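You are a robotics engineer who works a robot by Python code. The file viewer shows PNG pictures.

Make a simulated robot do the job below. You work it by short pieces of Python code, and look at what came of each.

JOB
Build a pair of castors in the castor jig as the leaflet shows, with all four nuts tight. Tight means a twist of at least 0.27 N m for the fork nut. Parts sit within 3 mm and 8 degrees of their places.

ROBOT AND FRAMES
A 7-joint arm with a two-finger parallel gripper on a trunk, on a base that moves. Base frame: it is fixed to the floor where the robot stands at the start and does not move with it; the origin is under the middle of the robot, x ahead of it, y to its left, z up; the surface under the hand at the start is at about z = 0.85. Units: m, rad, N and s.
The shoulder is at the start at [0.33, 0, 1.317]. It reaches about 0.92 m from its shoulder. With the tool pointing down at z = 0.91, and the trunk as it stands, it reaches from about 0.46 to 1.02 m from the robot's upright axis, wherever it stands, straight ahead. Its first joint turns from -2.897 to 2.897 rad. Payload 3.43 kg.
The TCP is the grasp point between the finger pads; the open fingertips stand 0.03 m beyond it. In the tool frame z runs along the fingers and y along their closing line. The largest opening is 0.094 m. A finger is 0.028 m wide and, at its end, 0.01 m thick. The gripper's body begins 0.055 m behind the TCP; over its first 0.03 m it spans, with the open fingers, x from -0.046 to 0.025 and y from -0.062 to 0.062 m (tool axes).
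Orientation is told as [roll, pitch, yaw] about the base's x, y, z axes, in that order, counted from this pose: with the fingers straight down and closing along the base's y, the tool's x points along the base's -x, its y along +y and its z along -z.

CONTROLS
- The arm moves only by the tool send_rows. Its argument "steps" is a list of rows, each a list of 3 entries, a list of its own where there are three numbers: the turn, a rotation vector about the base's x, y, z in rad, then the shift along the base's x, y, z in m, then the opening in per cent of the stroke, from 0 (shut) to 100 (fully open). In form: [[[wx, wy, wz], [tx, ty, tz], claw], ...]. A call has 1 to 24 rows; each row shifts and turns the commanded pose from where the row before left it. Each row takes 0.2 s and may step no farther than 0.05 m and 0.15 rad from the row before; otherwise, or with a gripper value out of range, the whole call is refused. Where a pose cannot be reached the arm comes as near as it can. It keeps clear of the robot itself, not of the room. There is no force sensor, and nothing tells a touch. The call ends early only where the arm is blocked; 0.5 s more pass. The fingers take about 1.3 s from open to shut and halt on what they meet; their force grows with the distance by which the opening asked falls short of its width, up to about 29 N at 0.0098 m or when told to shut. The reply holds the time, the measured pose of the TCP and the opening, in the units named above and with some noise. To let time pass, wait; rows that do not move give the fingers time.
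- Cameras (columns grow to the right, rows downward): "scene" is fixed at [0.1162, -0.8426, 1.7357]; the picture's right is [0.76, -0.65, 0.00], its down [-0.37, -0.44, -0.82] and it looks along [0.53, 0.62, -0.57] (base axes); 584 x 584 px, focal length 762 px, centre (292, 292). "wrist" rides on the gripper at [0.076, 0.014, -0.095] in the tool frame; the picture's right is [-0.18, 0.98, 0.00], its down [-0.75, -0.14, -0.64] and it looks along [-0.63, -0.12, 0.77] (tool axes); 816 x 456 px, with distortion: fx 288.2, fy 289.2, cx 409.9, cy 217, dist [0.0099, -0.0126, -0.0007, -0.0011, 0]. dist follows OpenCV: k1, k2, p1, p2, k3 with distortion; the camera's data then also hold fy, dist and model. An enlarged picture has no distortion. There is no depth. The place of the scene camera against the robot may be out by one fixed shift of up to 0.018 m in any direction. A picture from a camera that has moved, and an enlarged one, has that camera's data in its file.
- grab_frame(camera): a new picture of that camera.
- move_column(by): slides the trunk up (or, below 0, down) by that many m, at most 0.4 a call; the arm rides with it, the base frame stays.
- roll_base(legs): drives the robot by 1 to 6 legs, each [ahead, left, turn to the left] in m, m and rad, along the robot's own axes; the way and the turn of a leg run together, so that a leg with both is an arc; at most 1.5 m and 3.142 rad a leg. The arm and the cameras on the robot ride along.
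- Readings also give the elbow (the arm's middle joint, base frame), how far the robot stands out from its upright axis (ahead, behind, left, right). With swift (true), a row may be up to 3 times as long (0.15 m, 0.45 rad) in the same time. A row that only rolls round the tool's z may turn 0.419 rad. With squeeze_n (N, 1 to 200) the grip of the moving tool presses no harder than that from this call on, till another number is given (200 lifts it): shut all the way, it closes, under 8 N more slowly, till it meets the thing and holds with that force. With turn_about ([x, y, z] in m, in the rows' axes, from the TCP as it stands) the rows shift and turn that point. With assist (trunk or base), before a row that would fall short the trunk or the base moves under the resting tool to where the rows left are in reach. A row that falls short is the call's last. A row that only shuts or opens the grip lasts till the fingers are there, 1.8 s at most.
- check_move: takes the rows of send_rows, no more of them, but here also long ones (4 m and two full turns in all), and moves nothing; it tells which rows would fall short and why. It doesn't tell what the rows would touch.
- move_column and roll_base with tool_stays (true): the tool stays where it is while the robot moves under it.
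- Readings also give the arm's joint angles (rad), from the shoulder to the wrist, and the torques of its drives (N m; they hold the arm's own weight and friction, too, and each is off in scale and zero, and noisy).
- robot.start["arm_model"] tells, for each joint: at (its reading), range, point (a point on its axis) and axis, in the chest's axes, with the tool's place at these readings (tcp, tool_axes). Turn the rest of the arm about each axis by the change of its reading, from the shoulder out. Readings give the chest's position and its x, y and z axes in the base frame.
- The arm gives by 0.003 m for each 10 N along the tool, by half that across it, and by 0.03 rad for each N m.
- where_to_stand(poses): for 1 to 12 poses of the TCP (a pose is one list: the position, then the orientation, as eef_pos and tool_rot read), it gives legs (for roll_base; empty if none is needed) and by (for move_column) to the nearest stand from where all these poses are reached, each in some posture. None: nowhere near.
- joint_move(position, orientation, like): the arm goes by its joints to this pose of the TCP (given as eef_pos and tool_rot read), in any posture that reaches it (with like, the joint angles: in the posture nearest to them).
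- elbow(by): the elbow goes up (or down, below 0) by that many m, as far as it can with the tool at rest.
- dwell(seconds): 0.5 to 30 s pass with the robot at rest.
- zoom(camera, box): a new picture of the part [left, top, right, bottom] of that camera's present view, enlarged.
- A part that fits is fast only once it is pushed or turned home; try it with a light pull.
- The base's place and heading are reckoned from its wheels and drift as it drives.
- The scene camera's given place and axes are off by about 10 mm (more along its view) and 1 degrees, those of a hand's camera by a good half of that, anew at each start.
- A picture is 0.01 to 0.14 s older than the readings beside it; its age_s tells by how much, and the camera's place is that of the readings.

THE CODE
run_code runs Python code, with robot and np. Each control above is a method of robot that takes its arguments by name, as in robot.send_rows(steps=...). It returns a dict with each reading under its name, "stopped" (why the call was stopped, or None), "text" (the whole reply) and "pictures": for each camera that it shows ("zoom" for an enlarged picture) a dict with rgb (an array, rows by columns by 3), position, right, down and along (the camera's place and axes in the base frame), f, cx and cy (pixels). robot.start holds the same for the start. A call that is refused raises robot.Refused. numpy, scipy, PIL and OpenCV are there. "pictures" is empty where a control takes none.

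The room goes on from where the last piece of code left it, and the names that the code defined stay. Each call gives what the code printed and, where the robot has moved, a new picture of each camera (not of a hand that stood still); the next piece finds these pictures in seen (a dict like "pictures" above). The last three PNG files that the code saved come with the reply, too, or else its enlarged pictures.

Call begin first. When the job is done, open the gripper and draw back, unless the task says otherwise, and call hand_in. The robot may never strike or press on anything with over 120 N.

Request:
begin()

```text
The code runs in /workdir/runs/start0.
t: 0.0
eef_pos: [0.7185, 0.3583, 1.1555]
tool_rot: [0.0, 0.0, 0.001]
gripper_width: 0.0937
joint angles: [-1.48, 1.436, 1.272, 1.461, -1.398, -1.848, 0.063]
joint torques: [1.66, 21.09, -8.98, 1.18, -0.87, -0.11, 0.17]
elbow: [0.4003, 0.361, 1.2784]
trunk travel left (down, up): [-0.512, 0.098]
robot x, y, heading: [0.0017, 0.0032, 0.001]
stands out: [0.765, 0.45, 0.468, 0.29]
chest position: [0.3301, 0.0002, 1.3167]
chest axes: [[1.0, 0.0, -0.0002], [0.0, 1.0, -0.0002], [0.0002, 0.0002, 1.0]]
at 0 s; pictures: scene, wrist
```

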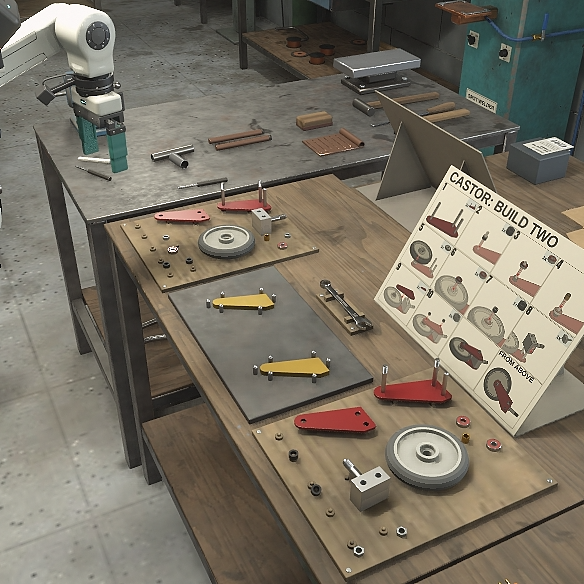

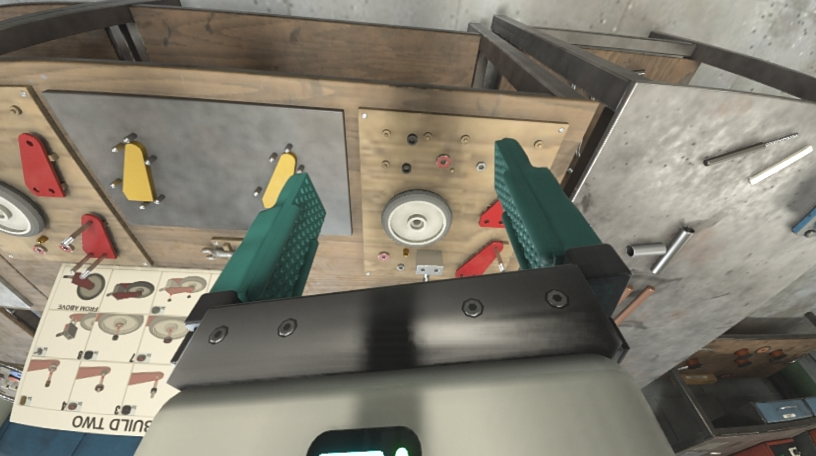

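```python
print(robot.start.keys())
print(robot.start['text'])
print(robot.start['arm_model'])
from PIL import Image
def save(p,name,scale=1):
    im=Image.fromarray(p['rgb'] if isinstance(p,dict) else p)
    if scale!=1: im=im.resize((int(im.width*scale),int(im.height*scale)),Image.LANCZOS)
    im.save(name)
r=robot.zoom(camera='scene',box=[370,160,584,440])
print(r['text']); print({k:(v if k!='rgb' else v.shape) for k,v in r['pictures']['zoom'].items()})
save(r['pictures']['zoom'],'z1.png')
for k,p in robot.start['pictures'].items(): print(k,{a:(v if a!='rgb' else v.shape) for a,v in p.items()})
```

```text
dict_keys(['stopped', 'text', 't', 'eef_pos', 'tool_rot', 'gripper_width', 'joint angles', 'joint torques', 'elbow', 'trunk travel left (down, up)', 'robot x, y, heading', 'stands out', 'chest position', 'chest axes', 'pictures', 'arm_model'])
t: 0.0
eef_pos: [0.7185, 0.3583, 1.1555]
tool_rot: [0.0, 0.0, 0.001]
gripper_width: 0.0937
joint angles: [-1.48, 1.436, 1.272, 1.461, -1.398, -1.848, 0.063]
joint torques: [1.66, 21.09, -8.98, 1.18, -0.87, -0.11, 0.17]
elbow: [0.4003, 0.361, 1.2784]
trunk travel left (down, up): [-0.512, 0.098]
robot x, y, heading: [0.0017, 0.0032, 0.001]
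stands out: [0.765, 0.45, 0.468, 0.29]
chest position: [0.3301, 0.0002, 1.3167]
chest axes: [[1.0, 0.0, -0.0002], [0.0, 1.0, -0.0002], [0.0002, 0.0002, 1.0]]
{'at': [-1.47969, 1.43588, 1.27304, 1.46049, -1.39766, -1.84865, 0.06353], 'range': [[-2.86234, 2.86234], [-1.15192, 2.16421], [-2.56563, 2.56563], [0.03491, 2.56563], [-2.86234, 2.86234], [-2.00713, 2.00713], [-3.00197, 3.00197]], 'point': [[-0.0002, -0.0002, 0.1003], [-0.0002, -0.0002, 0.0003], [0.0098, 0.1096, -0.0147], [0.0691, 0.3641, -0.0387], [0.1696, 0.4076, -0.016], [0.3884, 0.3568, 0.0453], [0.3884, 0.3568, -0.0247]], 'axis': [[0.0002, 0.0002, -1.0], [0.9959, -0.091, 0.0001], [0.0902, 0.9868, -0.1344], [0.2806, -0.1546, -0.9473], [0.9597, 0.0612, 0.2743], [0.0637, -0.998, -0.0002], [0.0, 0.0002, -1.0]], 'slides': [False, False, False, False, False, False, False], 'tcp': [0.3884, 0.3568, -0.1597], 'tool_axes': [[-1.0, -0.0003, 0.0], [-0.0003, 1.0, 0.0002], [0.0, 0.0002, -1.0]]}
2.09 times; it has an f, cx and cy of its own
{'position': array([ 0.1162, -0.8426,  1.7357]), 'right': array([ 0.7617, -0.6479,  0.    ]), 'down': array([-0.3708, -0.436 , -0.82  ]), 'along': array([ 0.5313,  0.6246, -0.5724]), 'f': 1589.1, 'cx': -25.0, 'cy': 275.3, 'age_s': 0.084, 'rgb': (584, 584, 3)}
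scene {'position': array([ 0.1162, -0.8426,  1.7357]), 'right': array([ 0.7617, -0.6479,  0.    ]), 'down': array([-0.3708, -0.436 , -0.82  ]), 'along': array([ 0.5313,  0.6246, -0.5724]), 'f': 761.9, 'cx': 292.0, 'cy': 292.0, 'age_s': 0.084, 'rgb': (584, 584, 3)}
wrist {'position': array([0.6421, 0.3722, 1.2534]), 'right': array([ 1.834e-01,  9.831e-01, -8.000e-04]), 'down': array([ 0.7531, -0.1399,  0.6428]), 'along': array([ 0.6317, -0.1185, -0.7661]), 'f': 288.2, 'cx': 409.9, 'cy': 217.0, 'fy': 289.2, 'dist': array([ 0.0099, -0.0126, -0.0007, -0.0011,  0.    ]), 'model': 'radial', 'age_s': 0.043, 'rgb': (456, 816, 3)}
at 0 s; pictures: z1.png
```

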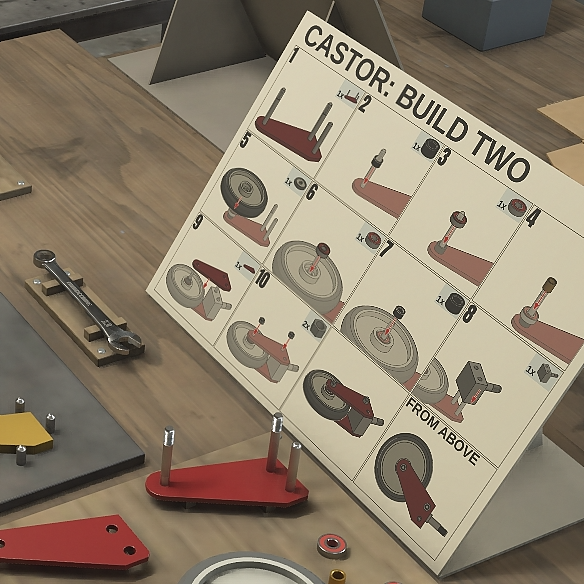

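```python
r=robot.zoom(camera='scene',box=[410,175,507,272]); save(r['pictures']['zoom'],'z1.png',1.6)
r=robot.zoom(camera='scene',box=[487,220,584,317]); save(r['pictures']['zoom'],'z2.png',1.6)
r=robot.zoom(camera='scene',box=[378,235,475,332]); save(r['pictures']['zoom'],'z3.png',1.6)
print(r['text'])
```

```text
6.02 times; it has an f, cx and cy of its own
at 0 s; pictures: z1.png, z2.png, z3.png
```

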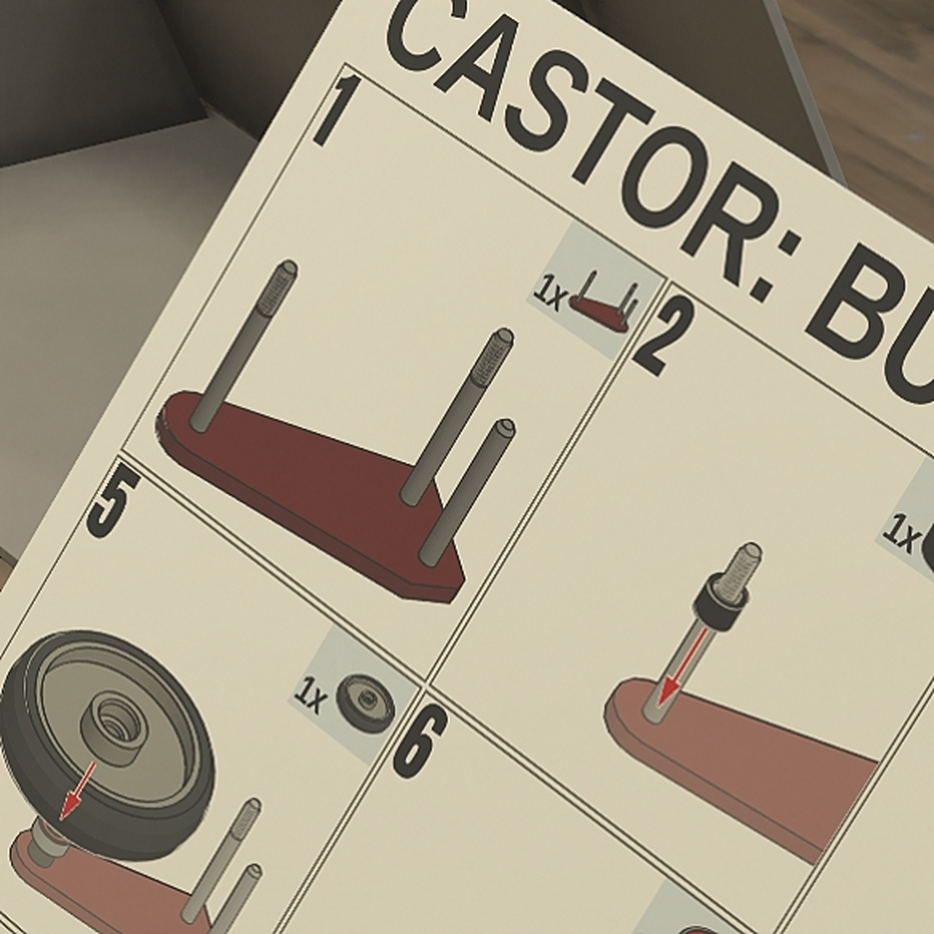

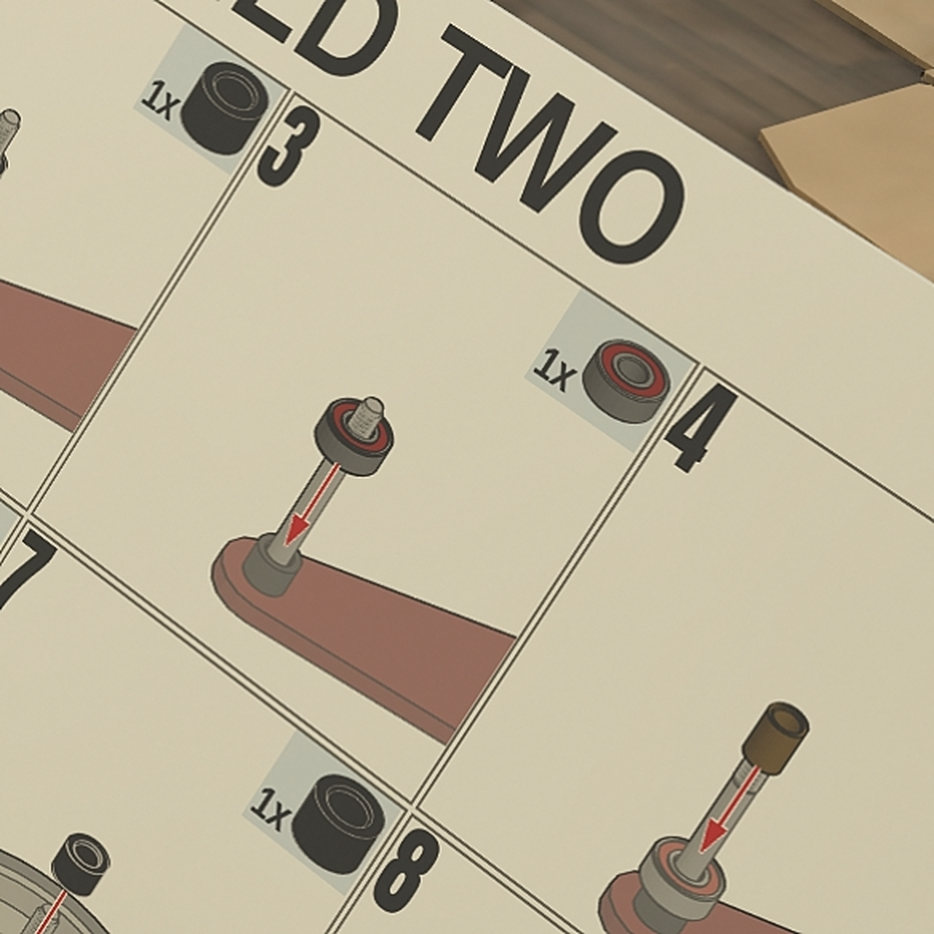

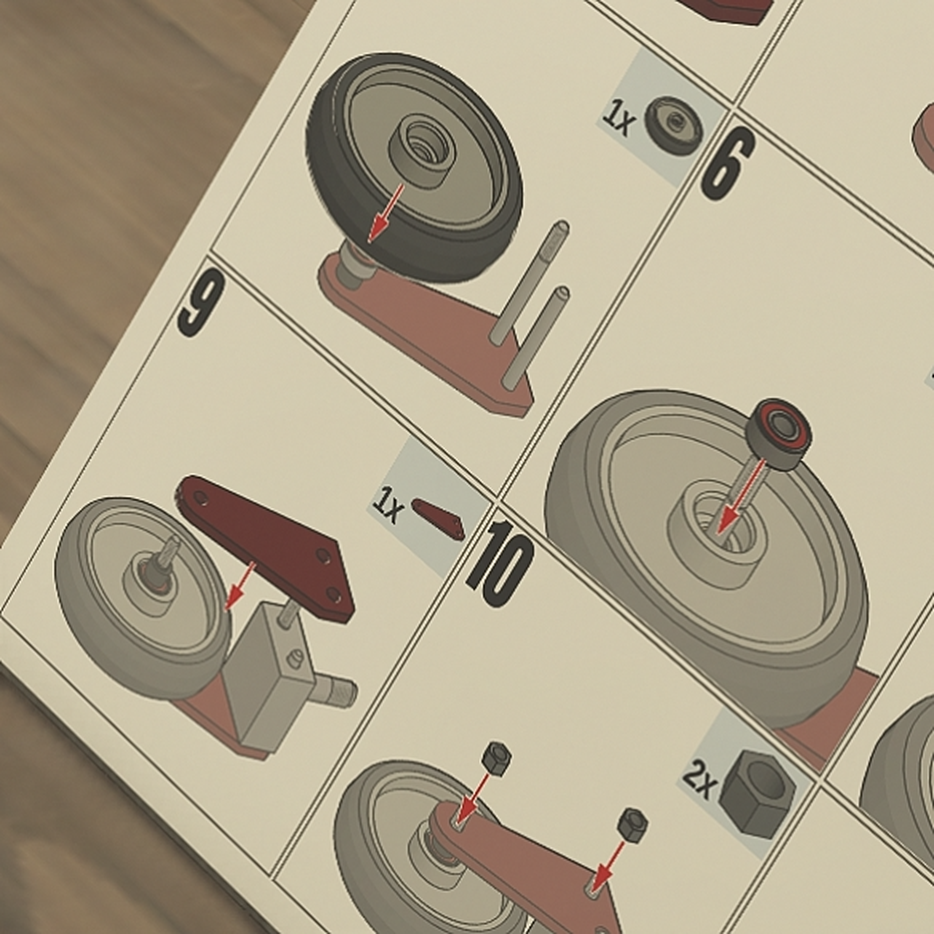

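```python
r=robot.zoom(camera='scene',box=[405,275,502,372]); save(r['pictures']['zoom'],'z1.png',1.6)
r=robot.zoom(camera='scene',box=[487,280,584,377]); save(r['pictures']['zoom'],'z2.png',1.6)
r=robot.zoom(camera='scene',box=[445,330,542,427]); save(r['pictures']['zoom'],'z3.png',1.6)
print(r['text'])
```

```text
6.02 times; it has an f, cx and cy of its own
at 0 s; pictures: z1.png, z2.png, z3.png
```

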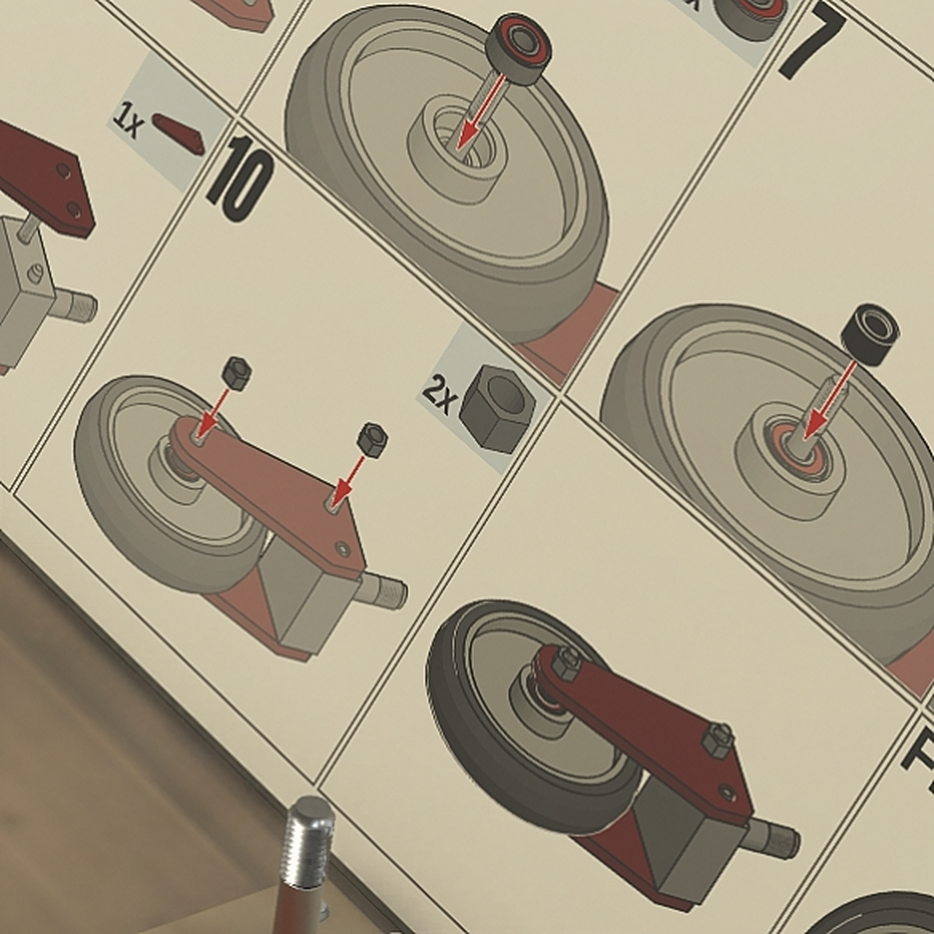

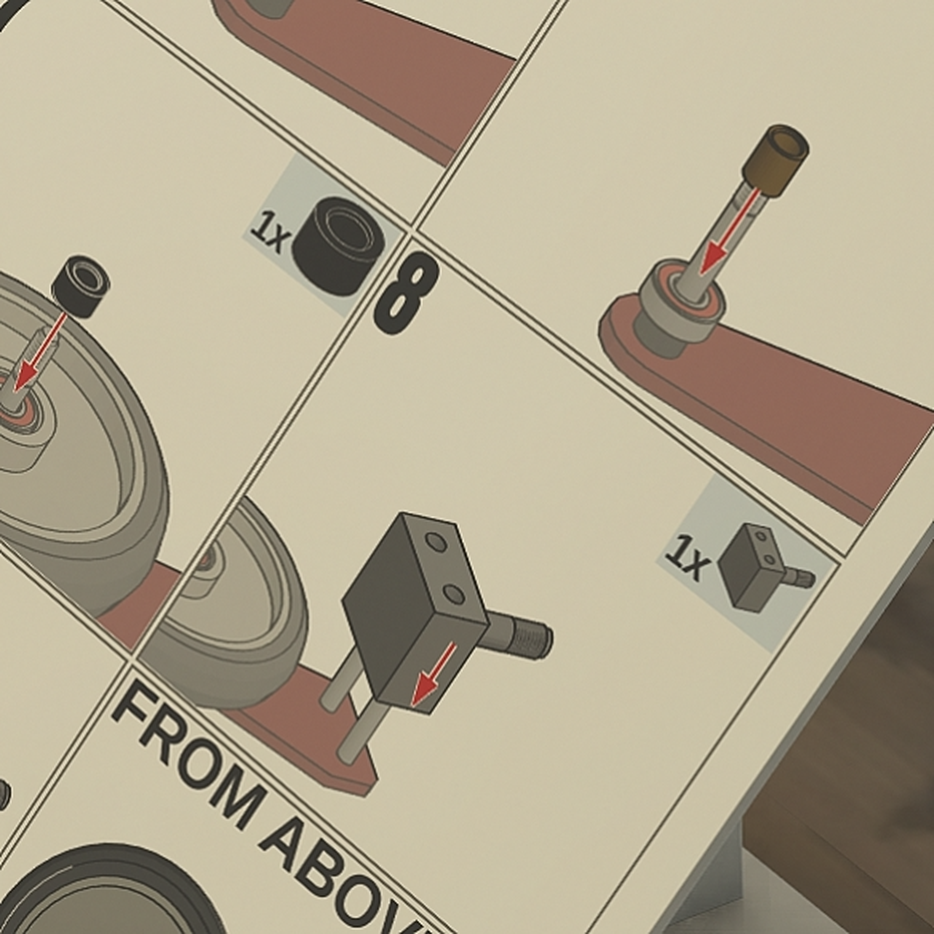

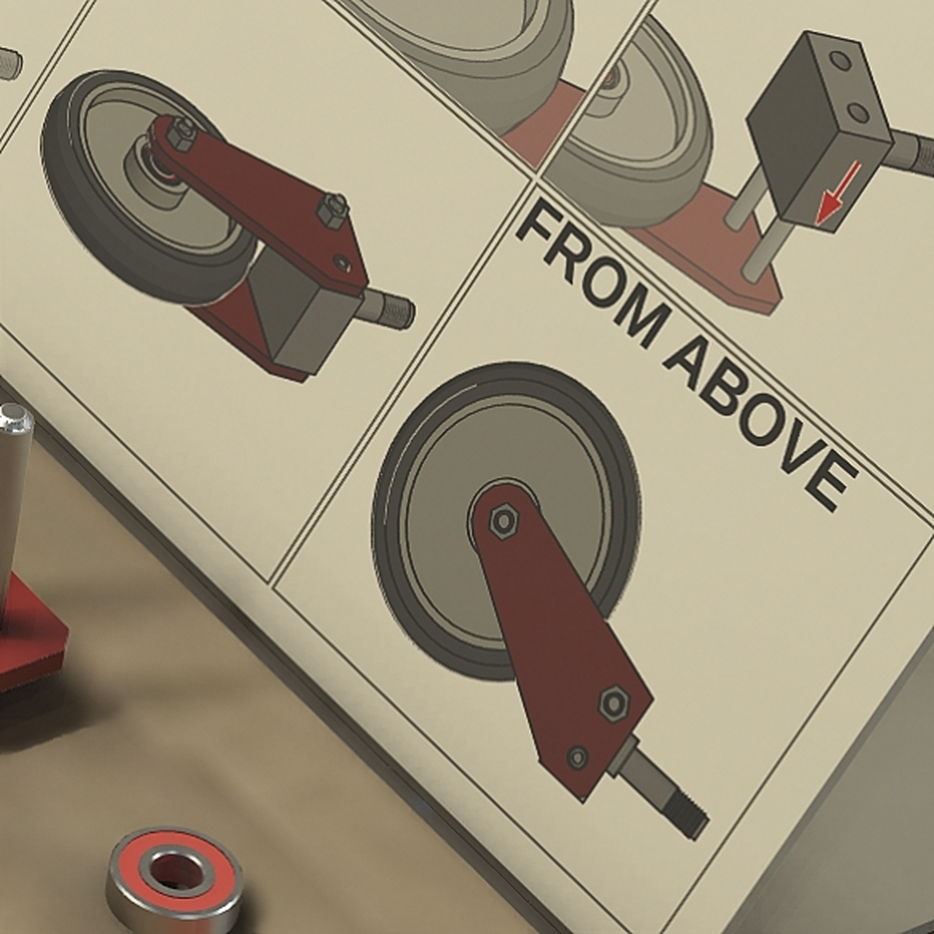

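```python
r=robot.zoom(camera='scene',box=[250,340,420,510]); save(r['pictures']['zoom'],'z1.png',1.6)
r=robot.zoom(camera='scene',box=[360,345,530,515]); save(r['pictures']['zoom'],'z2.png',1.6)
r=robot.zoom(camera='scene',box=[290,440,434,584]); save(r['pictures']['zoom'],'z3.png',1.6)
print(r['text'])
```

```text
4.06 times; it has an f, cx and cy of its own
at 0 s; pictures: z1.png, z2.png, z3.png
```

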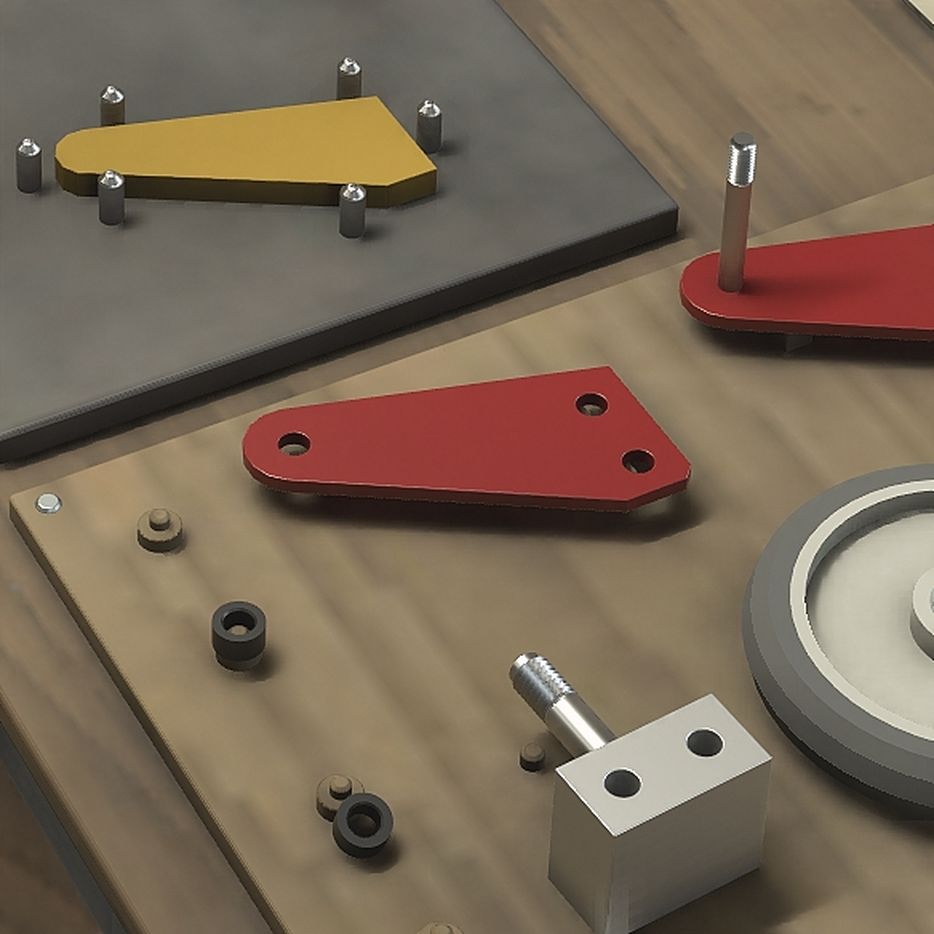

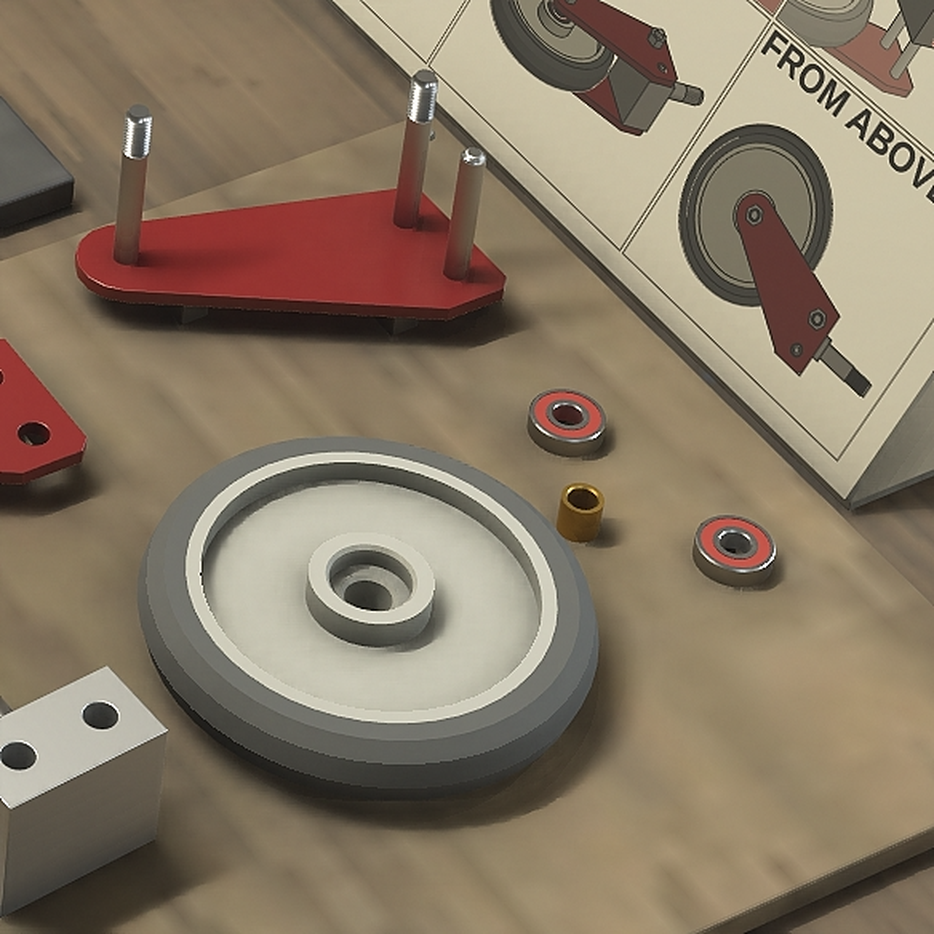

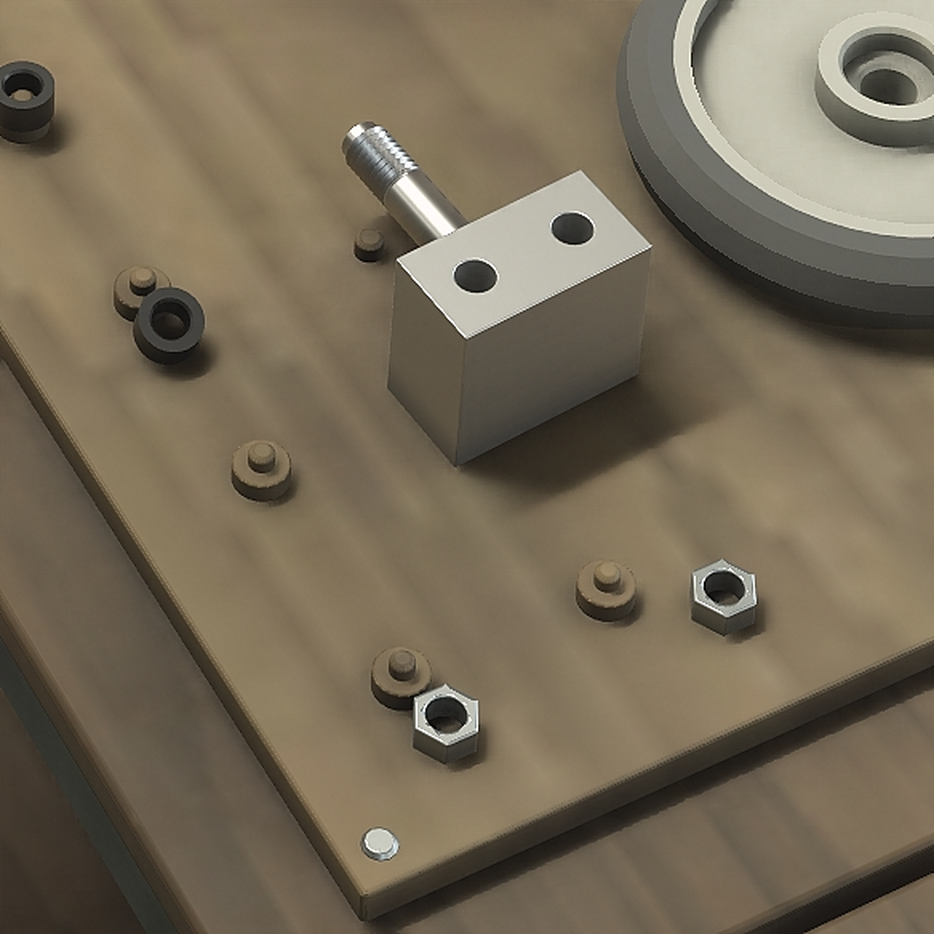

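```python
r=robot.zoom(camera='scene',box=[120,170,240,290]); save(r['pictures']['zoom'],'z1.png',1.6)
r=robot.zoom(camera='scene',box=[200,165,320,285]); save(r['pictures']['zoom'],'z2.png',1.6)
r=robot.zoom(camera='scene',box=[195,250,385,440]); save(r['pictures']['zoom'],'z3.png',1.6)
print(r['text'])
```

```text
3.07 times; it has an f, cx and cy of its own
at 0 s; pictures: z1.png, z2.png, z3.png
```

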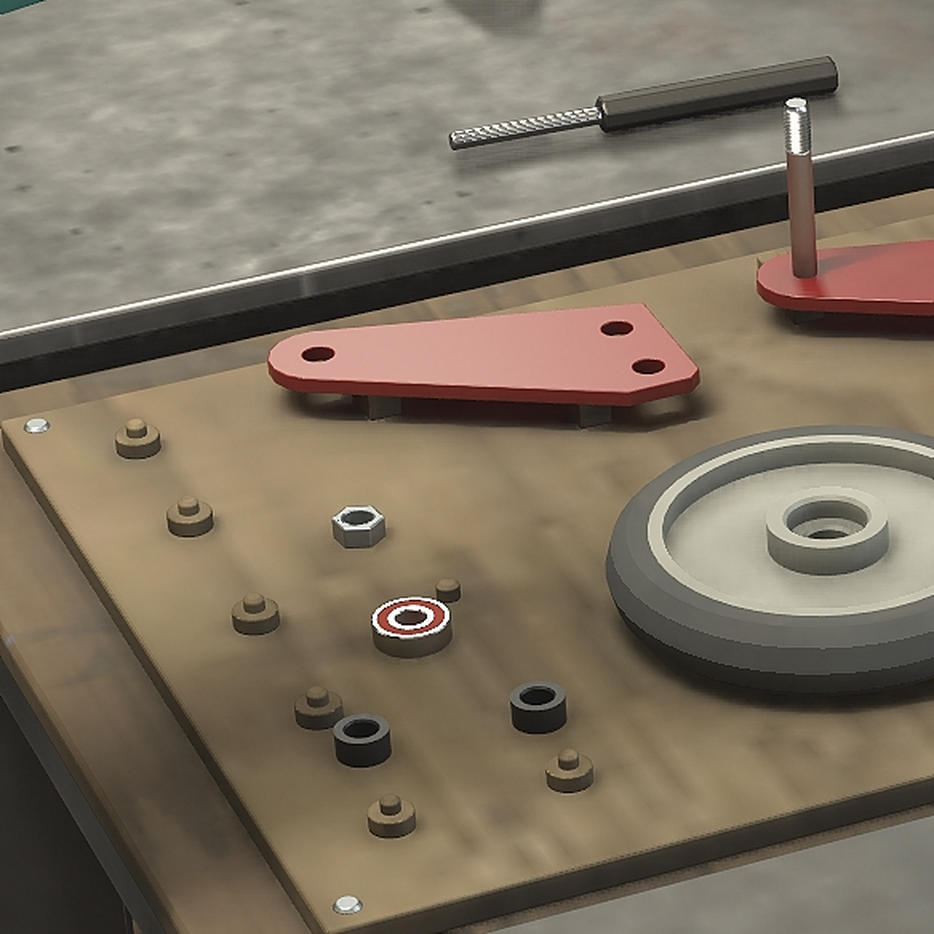

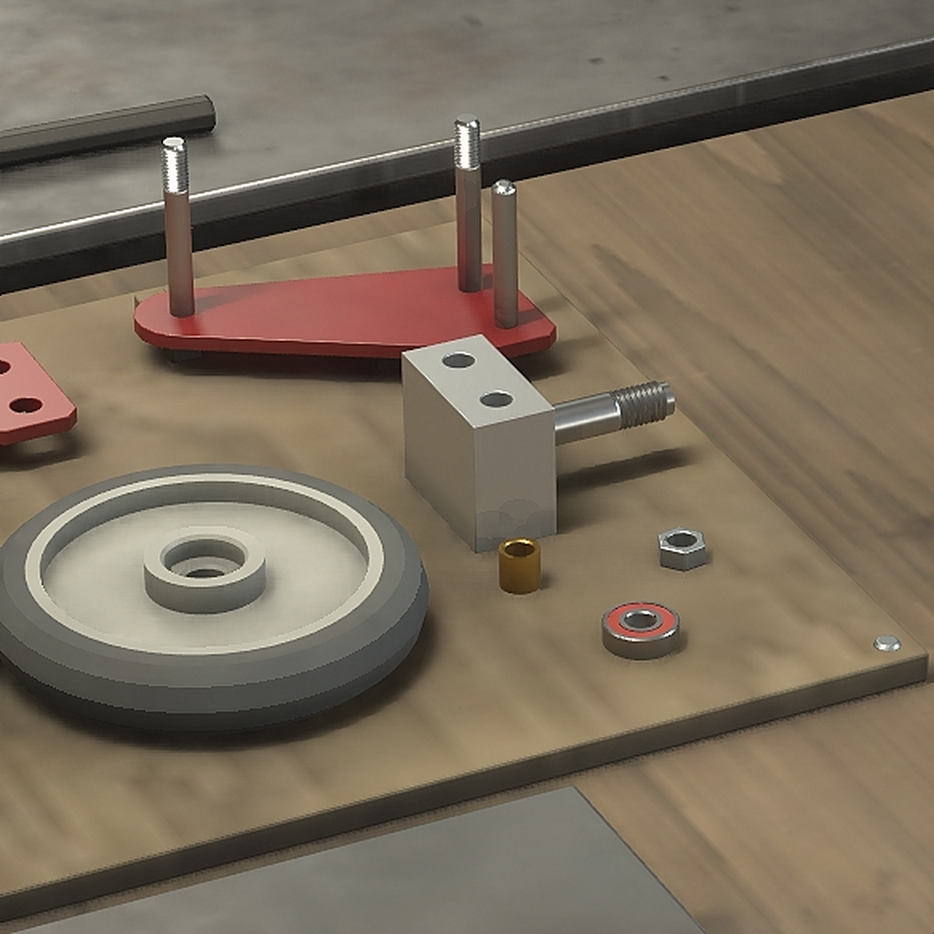

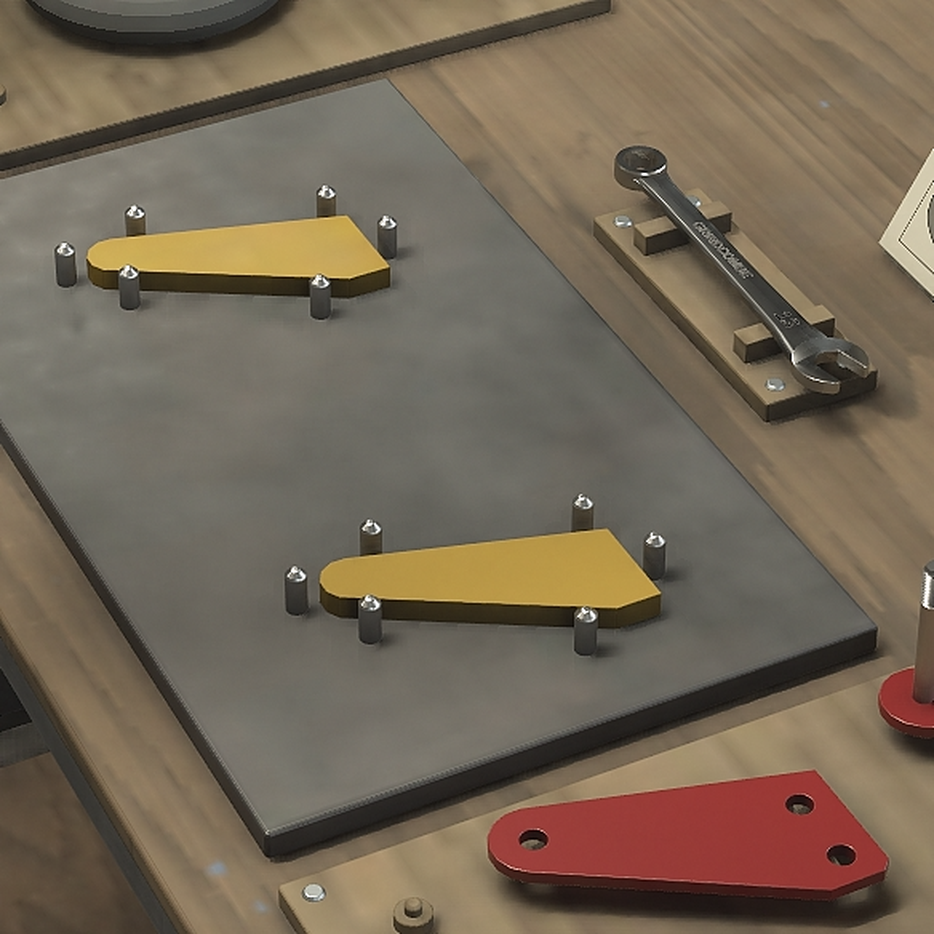

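```python
import time, cv2, os
from scipy.spatial.transform import Rotation as Rot
np.set_printoptions(precision=4,suppress=True,linewidth=160)
def ray(p,u,v):
    if 'dist' in p and p.get('dist') is not None:
        K=np.array([[p['f'],0,p['cx']],[0,p['fy'],p['cy']],[0,0,1]])
        x,y=cv2.undistortPoints(np.array([[[u,v]]],float),K,np.array(p['dist']))[0,0]
    else:
        x=(u-p['cx'])/p['f']; y=(v-p['cy'])/p.get('fy',p['f'])
    d=p['along']+x*p['right']+y*p['down']
    return p['position'],d/np.linalg.norm(d)
def onz(p,u,v,z):
    o,d=ray(p,u,v); return o+d*(z-o[2])/d[2]
S=robot.start['pictures']['scene']
for n,(u,v) in dict(jigA=(243,302),jigB=(293,368),wheelA=(227,238),wheelB=(427,452),spanner=(345,305),baseA=(245,206),baseB=(412,391),topA=(182,216),topB=(335,420),blockB=(370,495),nutB=(359,551),leaf1=(375,300),leaf2=(515,436),tab1=(105,224),tab2=(213,583)).items():
    print(n,onz(S,u,v,0.86))
r=robot.zoom(camera='scene',box=[30,50,160,180]); save(r['pictures']['zoom'],'z1.png',1.6)
r=robot.zoom(camera='scene',box=[300,262,397,359]); save(r['pictures']['zoom'],'z2.png',1.6)
r=robot.zoom(camera='wrist',box=[340,80,580,300]); save(r['pictures']['zoom'],'z3.png',1.3)
print(r['text'],{k:(v if k!='rgb' else v.shape) for k,v in r['pictures']['zoom'].items()})
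print(os.getcwd(), os.cpu_count())
```

```text
jigA [0.8332 0.1493 0.86  ]
jigB [ 0.7792 -0.0659  0.86  ]
wheelA [0.955  0.3677 0.86  ]
wheelB [ 0.8082 -0.3507  0.86  ]
spanner [0.9793 0.0117 0.86  ]
baseA [1.0764 0.46   0.86  ]
baseB [ 0.8941 -0.2417  0.86  ]
topA [0.9343 0.5169 0.86  ]
topB [ 0.7475 -0.2078  0.86  ]
blockB [ 0.6814 -0.3531  0.86  ]
nutB [ 0.6021 -0.4111  0.86  ]
leaf1 [ 1.0362 -0.0145  0.86  ]
leaf2 [ 0.9399 -0.4181  0.86  ]
tab1 [0.7783 0.6003 0.86  ]
tab2 [ 0.4234 -0.3232  0.86  ]
2.07 times; it has an f, cx and cy of its own {'position': array([0.6421, 0.3722, 1.2534]), 'right': array([ 0.1834,  0.9831, -0.0008]), 'down': array([ 0.7531, -0.1399,  0.6428]), 'along': array([ 0.6317, -0.1185, -0.7661]), 'f': 595.2, 'cx': 304.3, 'cy': 281.4, 'age_s': 0.043, 'rgb': (453, 816, 3)}
/workdir/runs/start0 2
at 0 s; pictures: z1.png, z2.png, z3.png
```

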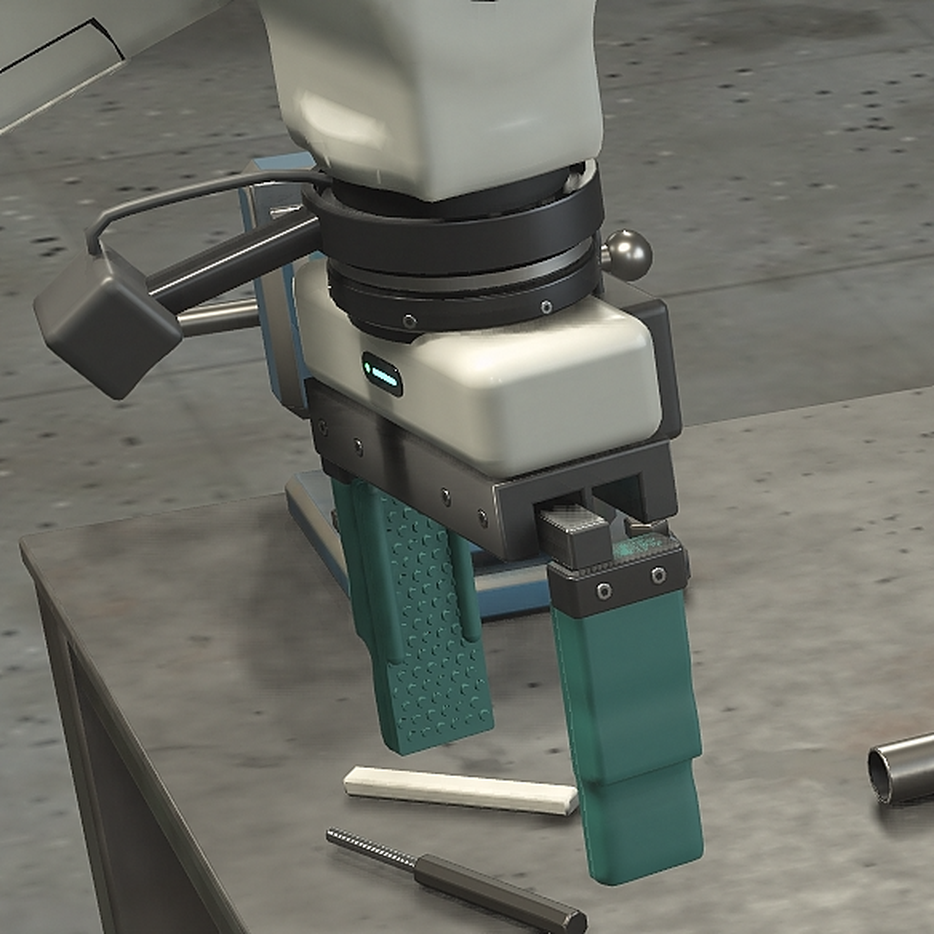

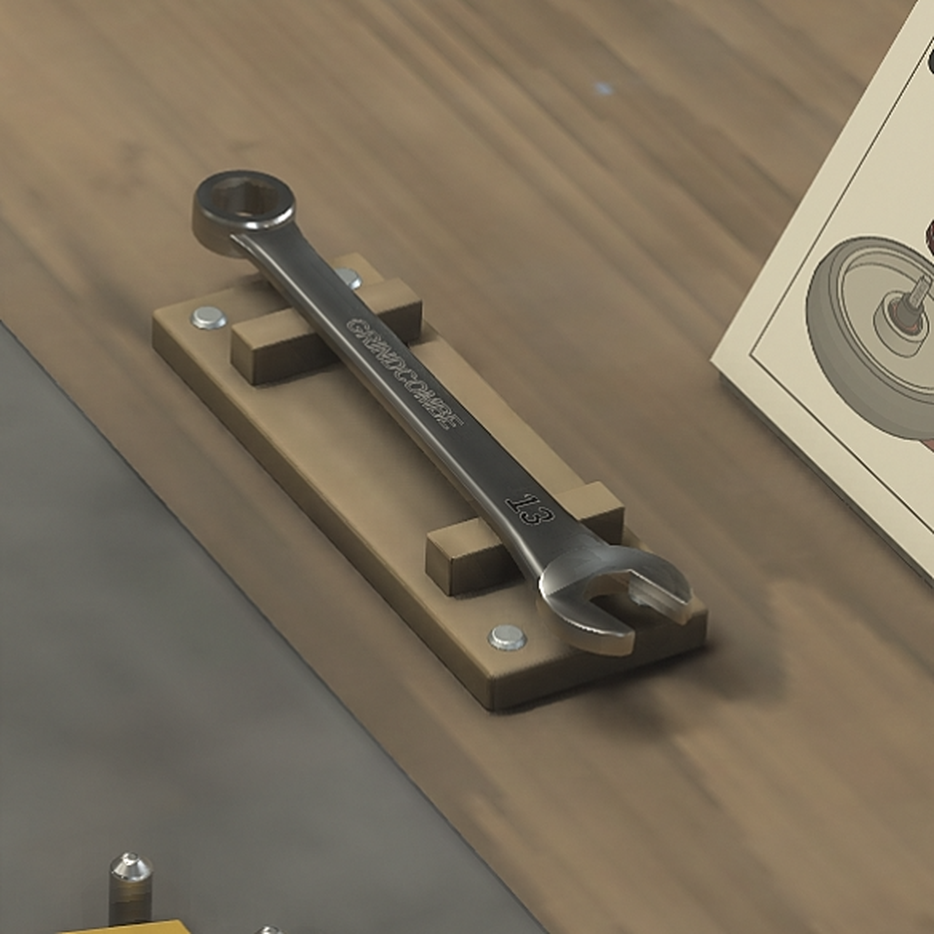

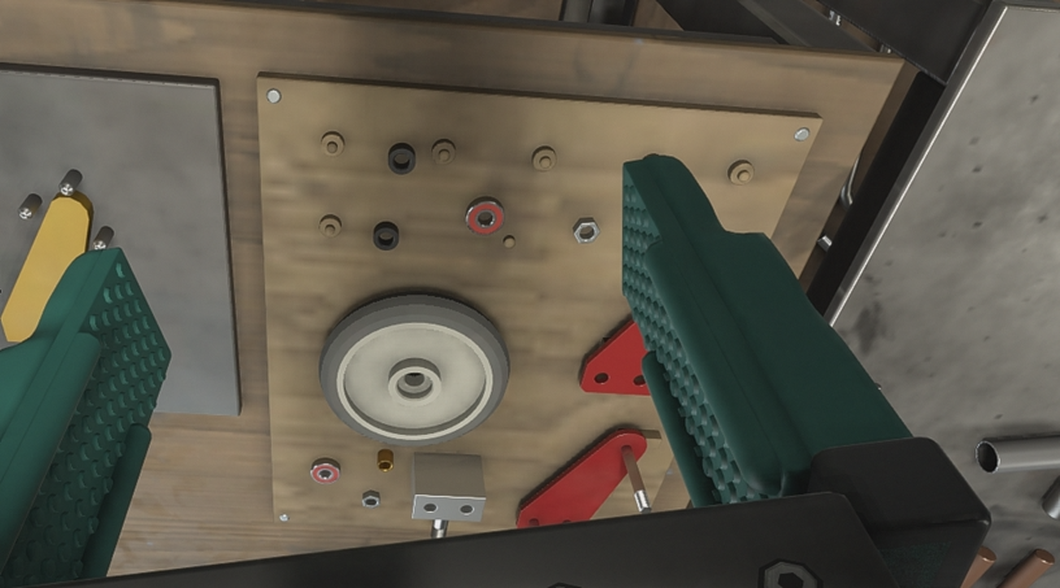

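```python
W=robot.start['pictures']['wrist']
def tri(rays):
    A=np.zeros((3,3));b=np.zeros(3)
    for o,d in rays:
        M=np.eye(3)-np.outer(d,d);A+=M;b+=M@o
    X=np.linalg.solve(A,b)
    return X,[float(np.linalg.norm(np.cross(X-o,d))) for o,d in rays]
for n,s,w in [('screwA1',(124.7,224.7),(562,129)),('screwA2',(164.6,286.3),(366,116)),('wheelA',(226.3,237),(417,222)),('nutA',(166,237),(481.5,166)),('jigc',(168,293),(343,110)),('screwB',(258.8,431.6),(24,94))]:
    print(n,tri([ray(S,*s),ray(W,*w)]))
for n,w in dict(e1=(10,60),e2=(300,82),e3=(598,102)).items(): print(n,onz(W,*w,0.85))
print(robot.where_to_stand(poses=[[1.0,0.42,0.9,0,0,0],[0.6,-0.41,0.9,0,0,0],[0.9,-0.35,0.9,0,0,0],[0.85,0.5,0.9,0,0,0]])['text'])
```

```text
screwA1 (array([0.8179, 0.5458, 0.878 ]), [0.017554857207348146, 0.017554857207348142])
screwA2 (array([0.7591, 0.2914, 0.8665]), [0.01596726926172668, 0.015967269261726296])
wheelA (array([0.934 , 0.3281, 0.8982]), [0.010304776771093566, 0.010304776771093697])
nutA (array([0.8546, 0.4366, 0.8817]), [0.015165220816984662, 0.01516522081698447])
jigc (array([0.7476, 0.2638, 0.8682]), [0.01383808876591493, 0.013838088765914839])
screwB (array([ 0.6497, -0.1489,  0.8615]), [0.011770756416487239, 0.01177075641648732])
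e1 [ 0.62   -0.1516  0.85  ]
e2 [0.7224 0.2105 0.85  ]
e3 [0.8207 0.6008 0.85  ]
legs: [[0.225, 0.075, 0.0]]
by: -0.1
at 0 s; pictures: scene, wrist
```

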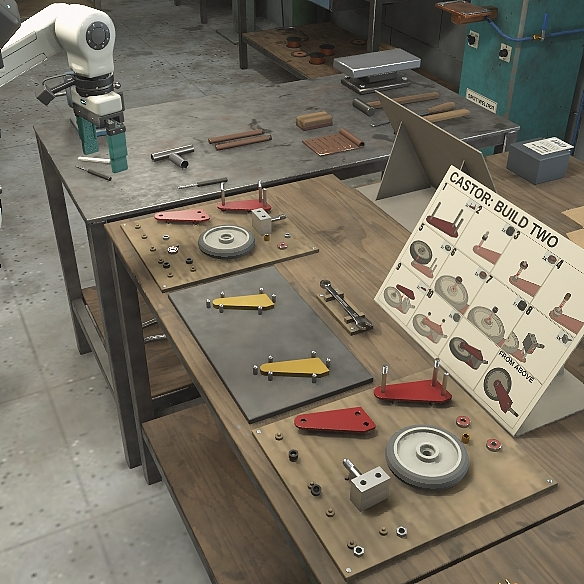

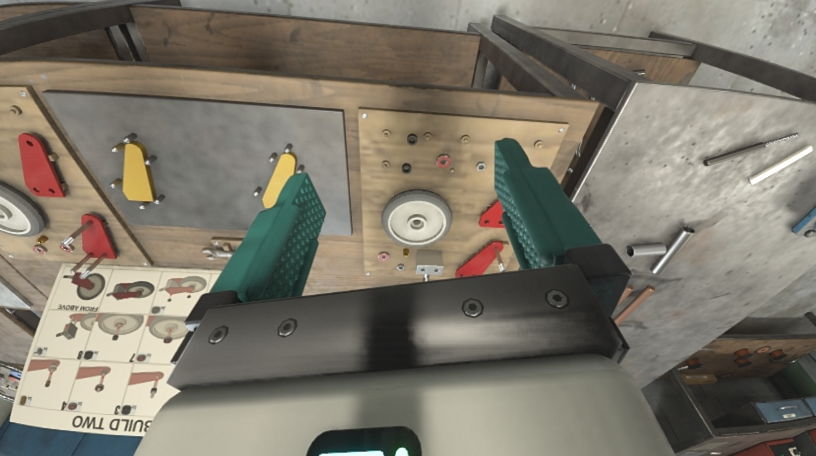

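```python
L=[]
t0=time.time()
for i in range(8):
    r=robot.grab_frame(camera='wrist')
    p=r['pictures']['wrist']
    print(r.keys() if i==0 else '', r.get('t'),r.get('eef_pos'),r.get('tool_rot'),p['position'],p['along'])
print(time.time()-t0)
for i in range(6):
    r=robot.dwell(seconds=0.5)
    print(r['t'],r['eef_pos'],r['tool_rot'],r['gripper_width'],r['joint angles'],r['joint torques'],r['robot x, y, heading'])
print(time.time()-t0)
print(repr(p['position'][0]),type(r['eef_pos']))
```

```text
dict_keys(['stopped', 'text', 'taken', 'pictures']) None None None [0.6421 0.3722 1.2534] [ 0.6317 -0.1185 -0.7661]
 None None None [0.6421 0.3722 1.2534] [ 0.6317 -0.1185 -0.7661]
 None None None [0.6421 0.3722 1.2534] [ 0.6317 -0.1185 -0.7661]
 None None None [0.6421 0.3722 1.2534] [ 0.6317 -0.1185 -0.7661]
 None None None [0.6421 0.3722 1.2534] [ 0.6317 -0.1185 -0.7661]
 None None None [0.6421 0.3722 1.2534] [ 0.6317 -0.1185 -0.7661]
 None None None [0.6421 0.3722 1.2534] [ 0.6317 -0.1185 -0.7661]
 None None None [0.6421 0.3722 1.2534] [ 0.6317 -0.1185 -0.7661]
16.958609580993652
0.5 [0.7185, 0.3583, 1.1555] [0.0, 0.0, 0.001] 0.0937 [-1.48, 1.436, 1.272, 1.461, -1.398, -1.848, 0.063] [1.79, 21.47, -9.03, 1.22, -0.87, -0.15, 0.15] [0.0017, 0.0032, 0.001]
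1.0 [0.7185, 0.3583, 1.1555] [0.0, 0.0, 0.001] 0.0937 [-1.48, 1.436, 1.272, 1.461, -1.398, -1.848, 0.063] [1.31, 20.98, -9.34, 1.46, -0.87, -0.11, 0.23] [0.0017, 0.0032, 0.001]
1.5 [0.7185, 0.3583, 1.1555] [0.0, 0.0, 0.001] 0.0937 [-1.48, 1.436, 1.272, 1.461, -1.398, -1.848, 0.063] [1.51, 21.73, -9.44, 1.09, -0.93, -0.11, 0.21] [0.0017, 0.0032, 0.001]
2.0 [0.7185, 0.3583, 1.1555] [0.0, 0.0, 0.001] 0.0937 [-1.48, 1.436, 1.272, 1.461, -1.398, -1.848, 0.063] [1.77, 20.68, -10.05, 0.63, -0.77, -0.06, 0.27] [0.0017, 0.0032, 0.001]
2.5 [0.7185, 0.3583, 1.1555] [0.0, 0.0, 0.001] 0.0937 [-1.48, 1.436, 1.272, 1.461, -1.398, -1.848, 0.063] [1.67, 21.07, -9.56, 1.47, -0.86, -0.07, 0.13] [0.0017, 0.0032, 0.001]
3.1 [0.7185, 0.3583, 1.1555] [0.0, 0.0, 0.001] 0.0937 [-1.48, 1.436, 1.272, 1.461, -1.398, -1.848, 0.063] [1.2, 21.61, -8.83, 0.88, -0.83, -0.02, 0.26] [0.0017, 0.0032, 0.001]
20.254514932632446
np.float64(0.6421) <class 'list'>
at 3 s; pictures: scene, wrist
```

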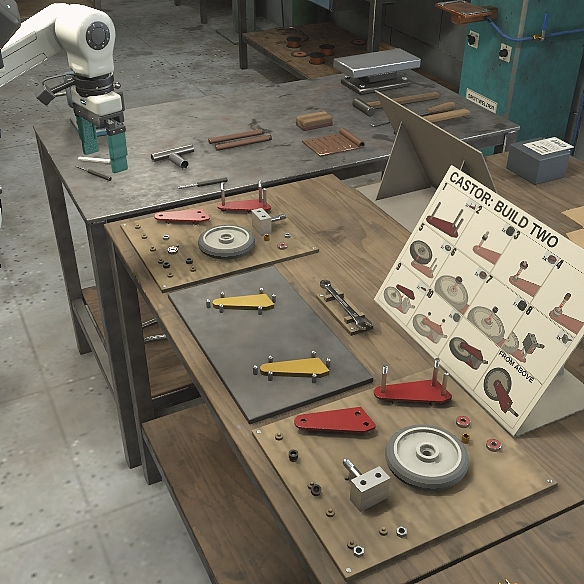

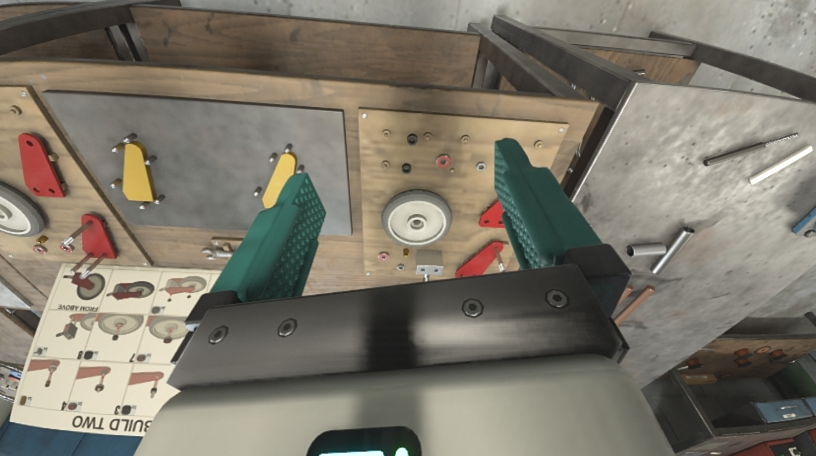

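```python
r=robot.roll_base(legs=[[0.11,0,0],[0,0,-0.262]])
print(r['text'])
R0=np.diag([-1.,1,-1])
def Rof(rpy): return Rot.from_euler('xyz',rpy).as_matrix()@R0
def rpyof(R): return Rot.from_matrix(R@R0.T).as_euler('xyz')
ST={}
def upd(r):
    if 'eef_pos' in r:
        ST['r']=r; ST['p']=np.array(r['eef_pos']); ST['R']=Rof(r['tool_rot']); ST['w']=r['gripper_width']; ST['q']=np.array(r['joint angles'])
    return r
upd(r)
r2=robot.send_rows(steps=[[[0,0,0],[-0.03,-0.03,0],100]]*4)
print(r2['text']); upd(r2)
p=r2['pictures']['wrist']
print(ST['R'].T@(p['position']-ST['p']),ST['R'].T@p['right'],ST['R'].T@p['down'],ST['R'].T@p['along'])
```

```text
t: 5.7
eef_pos: [0.8949, 0.1529, 1.156]
tool_rot: [0.0, -0.001, -0.27]
gripper_width: 0.0937
joint angles: [-1.48, 1.436, 1.274, 1.461, -1.398, -1.848, 0.063]
joint torques: [1.35, 21.1, -10.2, 1.11, -0.87, -0.1, 0.25]
elbow: [0.5875, 0.2495, 1.2802]
trunk travel left (down, up): [-0.512, 0.098]
robot x, y, heading: [0.1035, 0.0028, -0.267]
stands out: [0.765, 0.45, 0.468, 0.311]
chest position: [0.4246, -0.0867, 1.3171]
chest axes: [[0.9635, -0.2675, -0.0002], [0.2675, 0.9635, -0.0001], [0.0002, 0.0001, 1.0]]
t: 6.9
eef_pos: [0.7743, 0.0373, 1.1561]
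tool_rot: [0.002, -0.002, -0.268]
gripper_width: 0.0937
joint angles: [-1.613, 1.482, 1.386, 2.049, -1.573, -1.775, -0.429]
joint torques: [2.04, 16.18, -8.28, -0.44, -0.92, -0.2, 0.24]
elbow: [0.5421, 0.267, 1.2933]
joints allow a turn about the tool's z of: [3.316, -0.873]
trunk travel left (down, up): [-0.512, 0.098]
robot x, y, heading: [0.1035, 0.0028, -0.267]
stands out: [0.707, 0.45, 0.441, 0.311]
chest position: [0.4246, -0.0871, 1.3219]
chest axes: [[0.9636, -0.2673, -0.0002], [0.2673, 0.9636, -0.0002], [0.0002, 0.0001, 1.0]]
Traceback (most recent call last):
  File "code9", line 15, in <module>
    p=r2['pictures']['wrist']
      ~~~~~~~~~~~~~~^^^^^^^^^
KeyError: 'wrist'
at 7 s; pictures: scene, wrist
```

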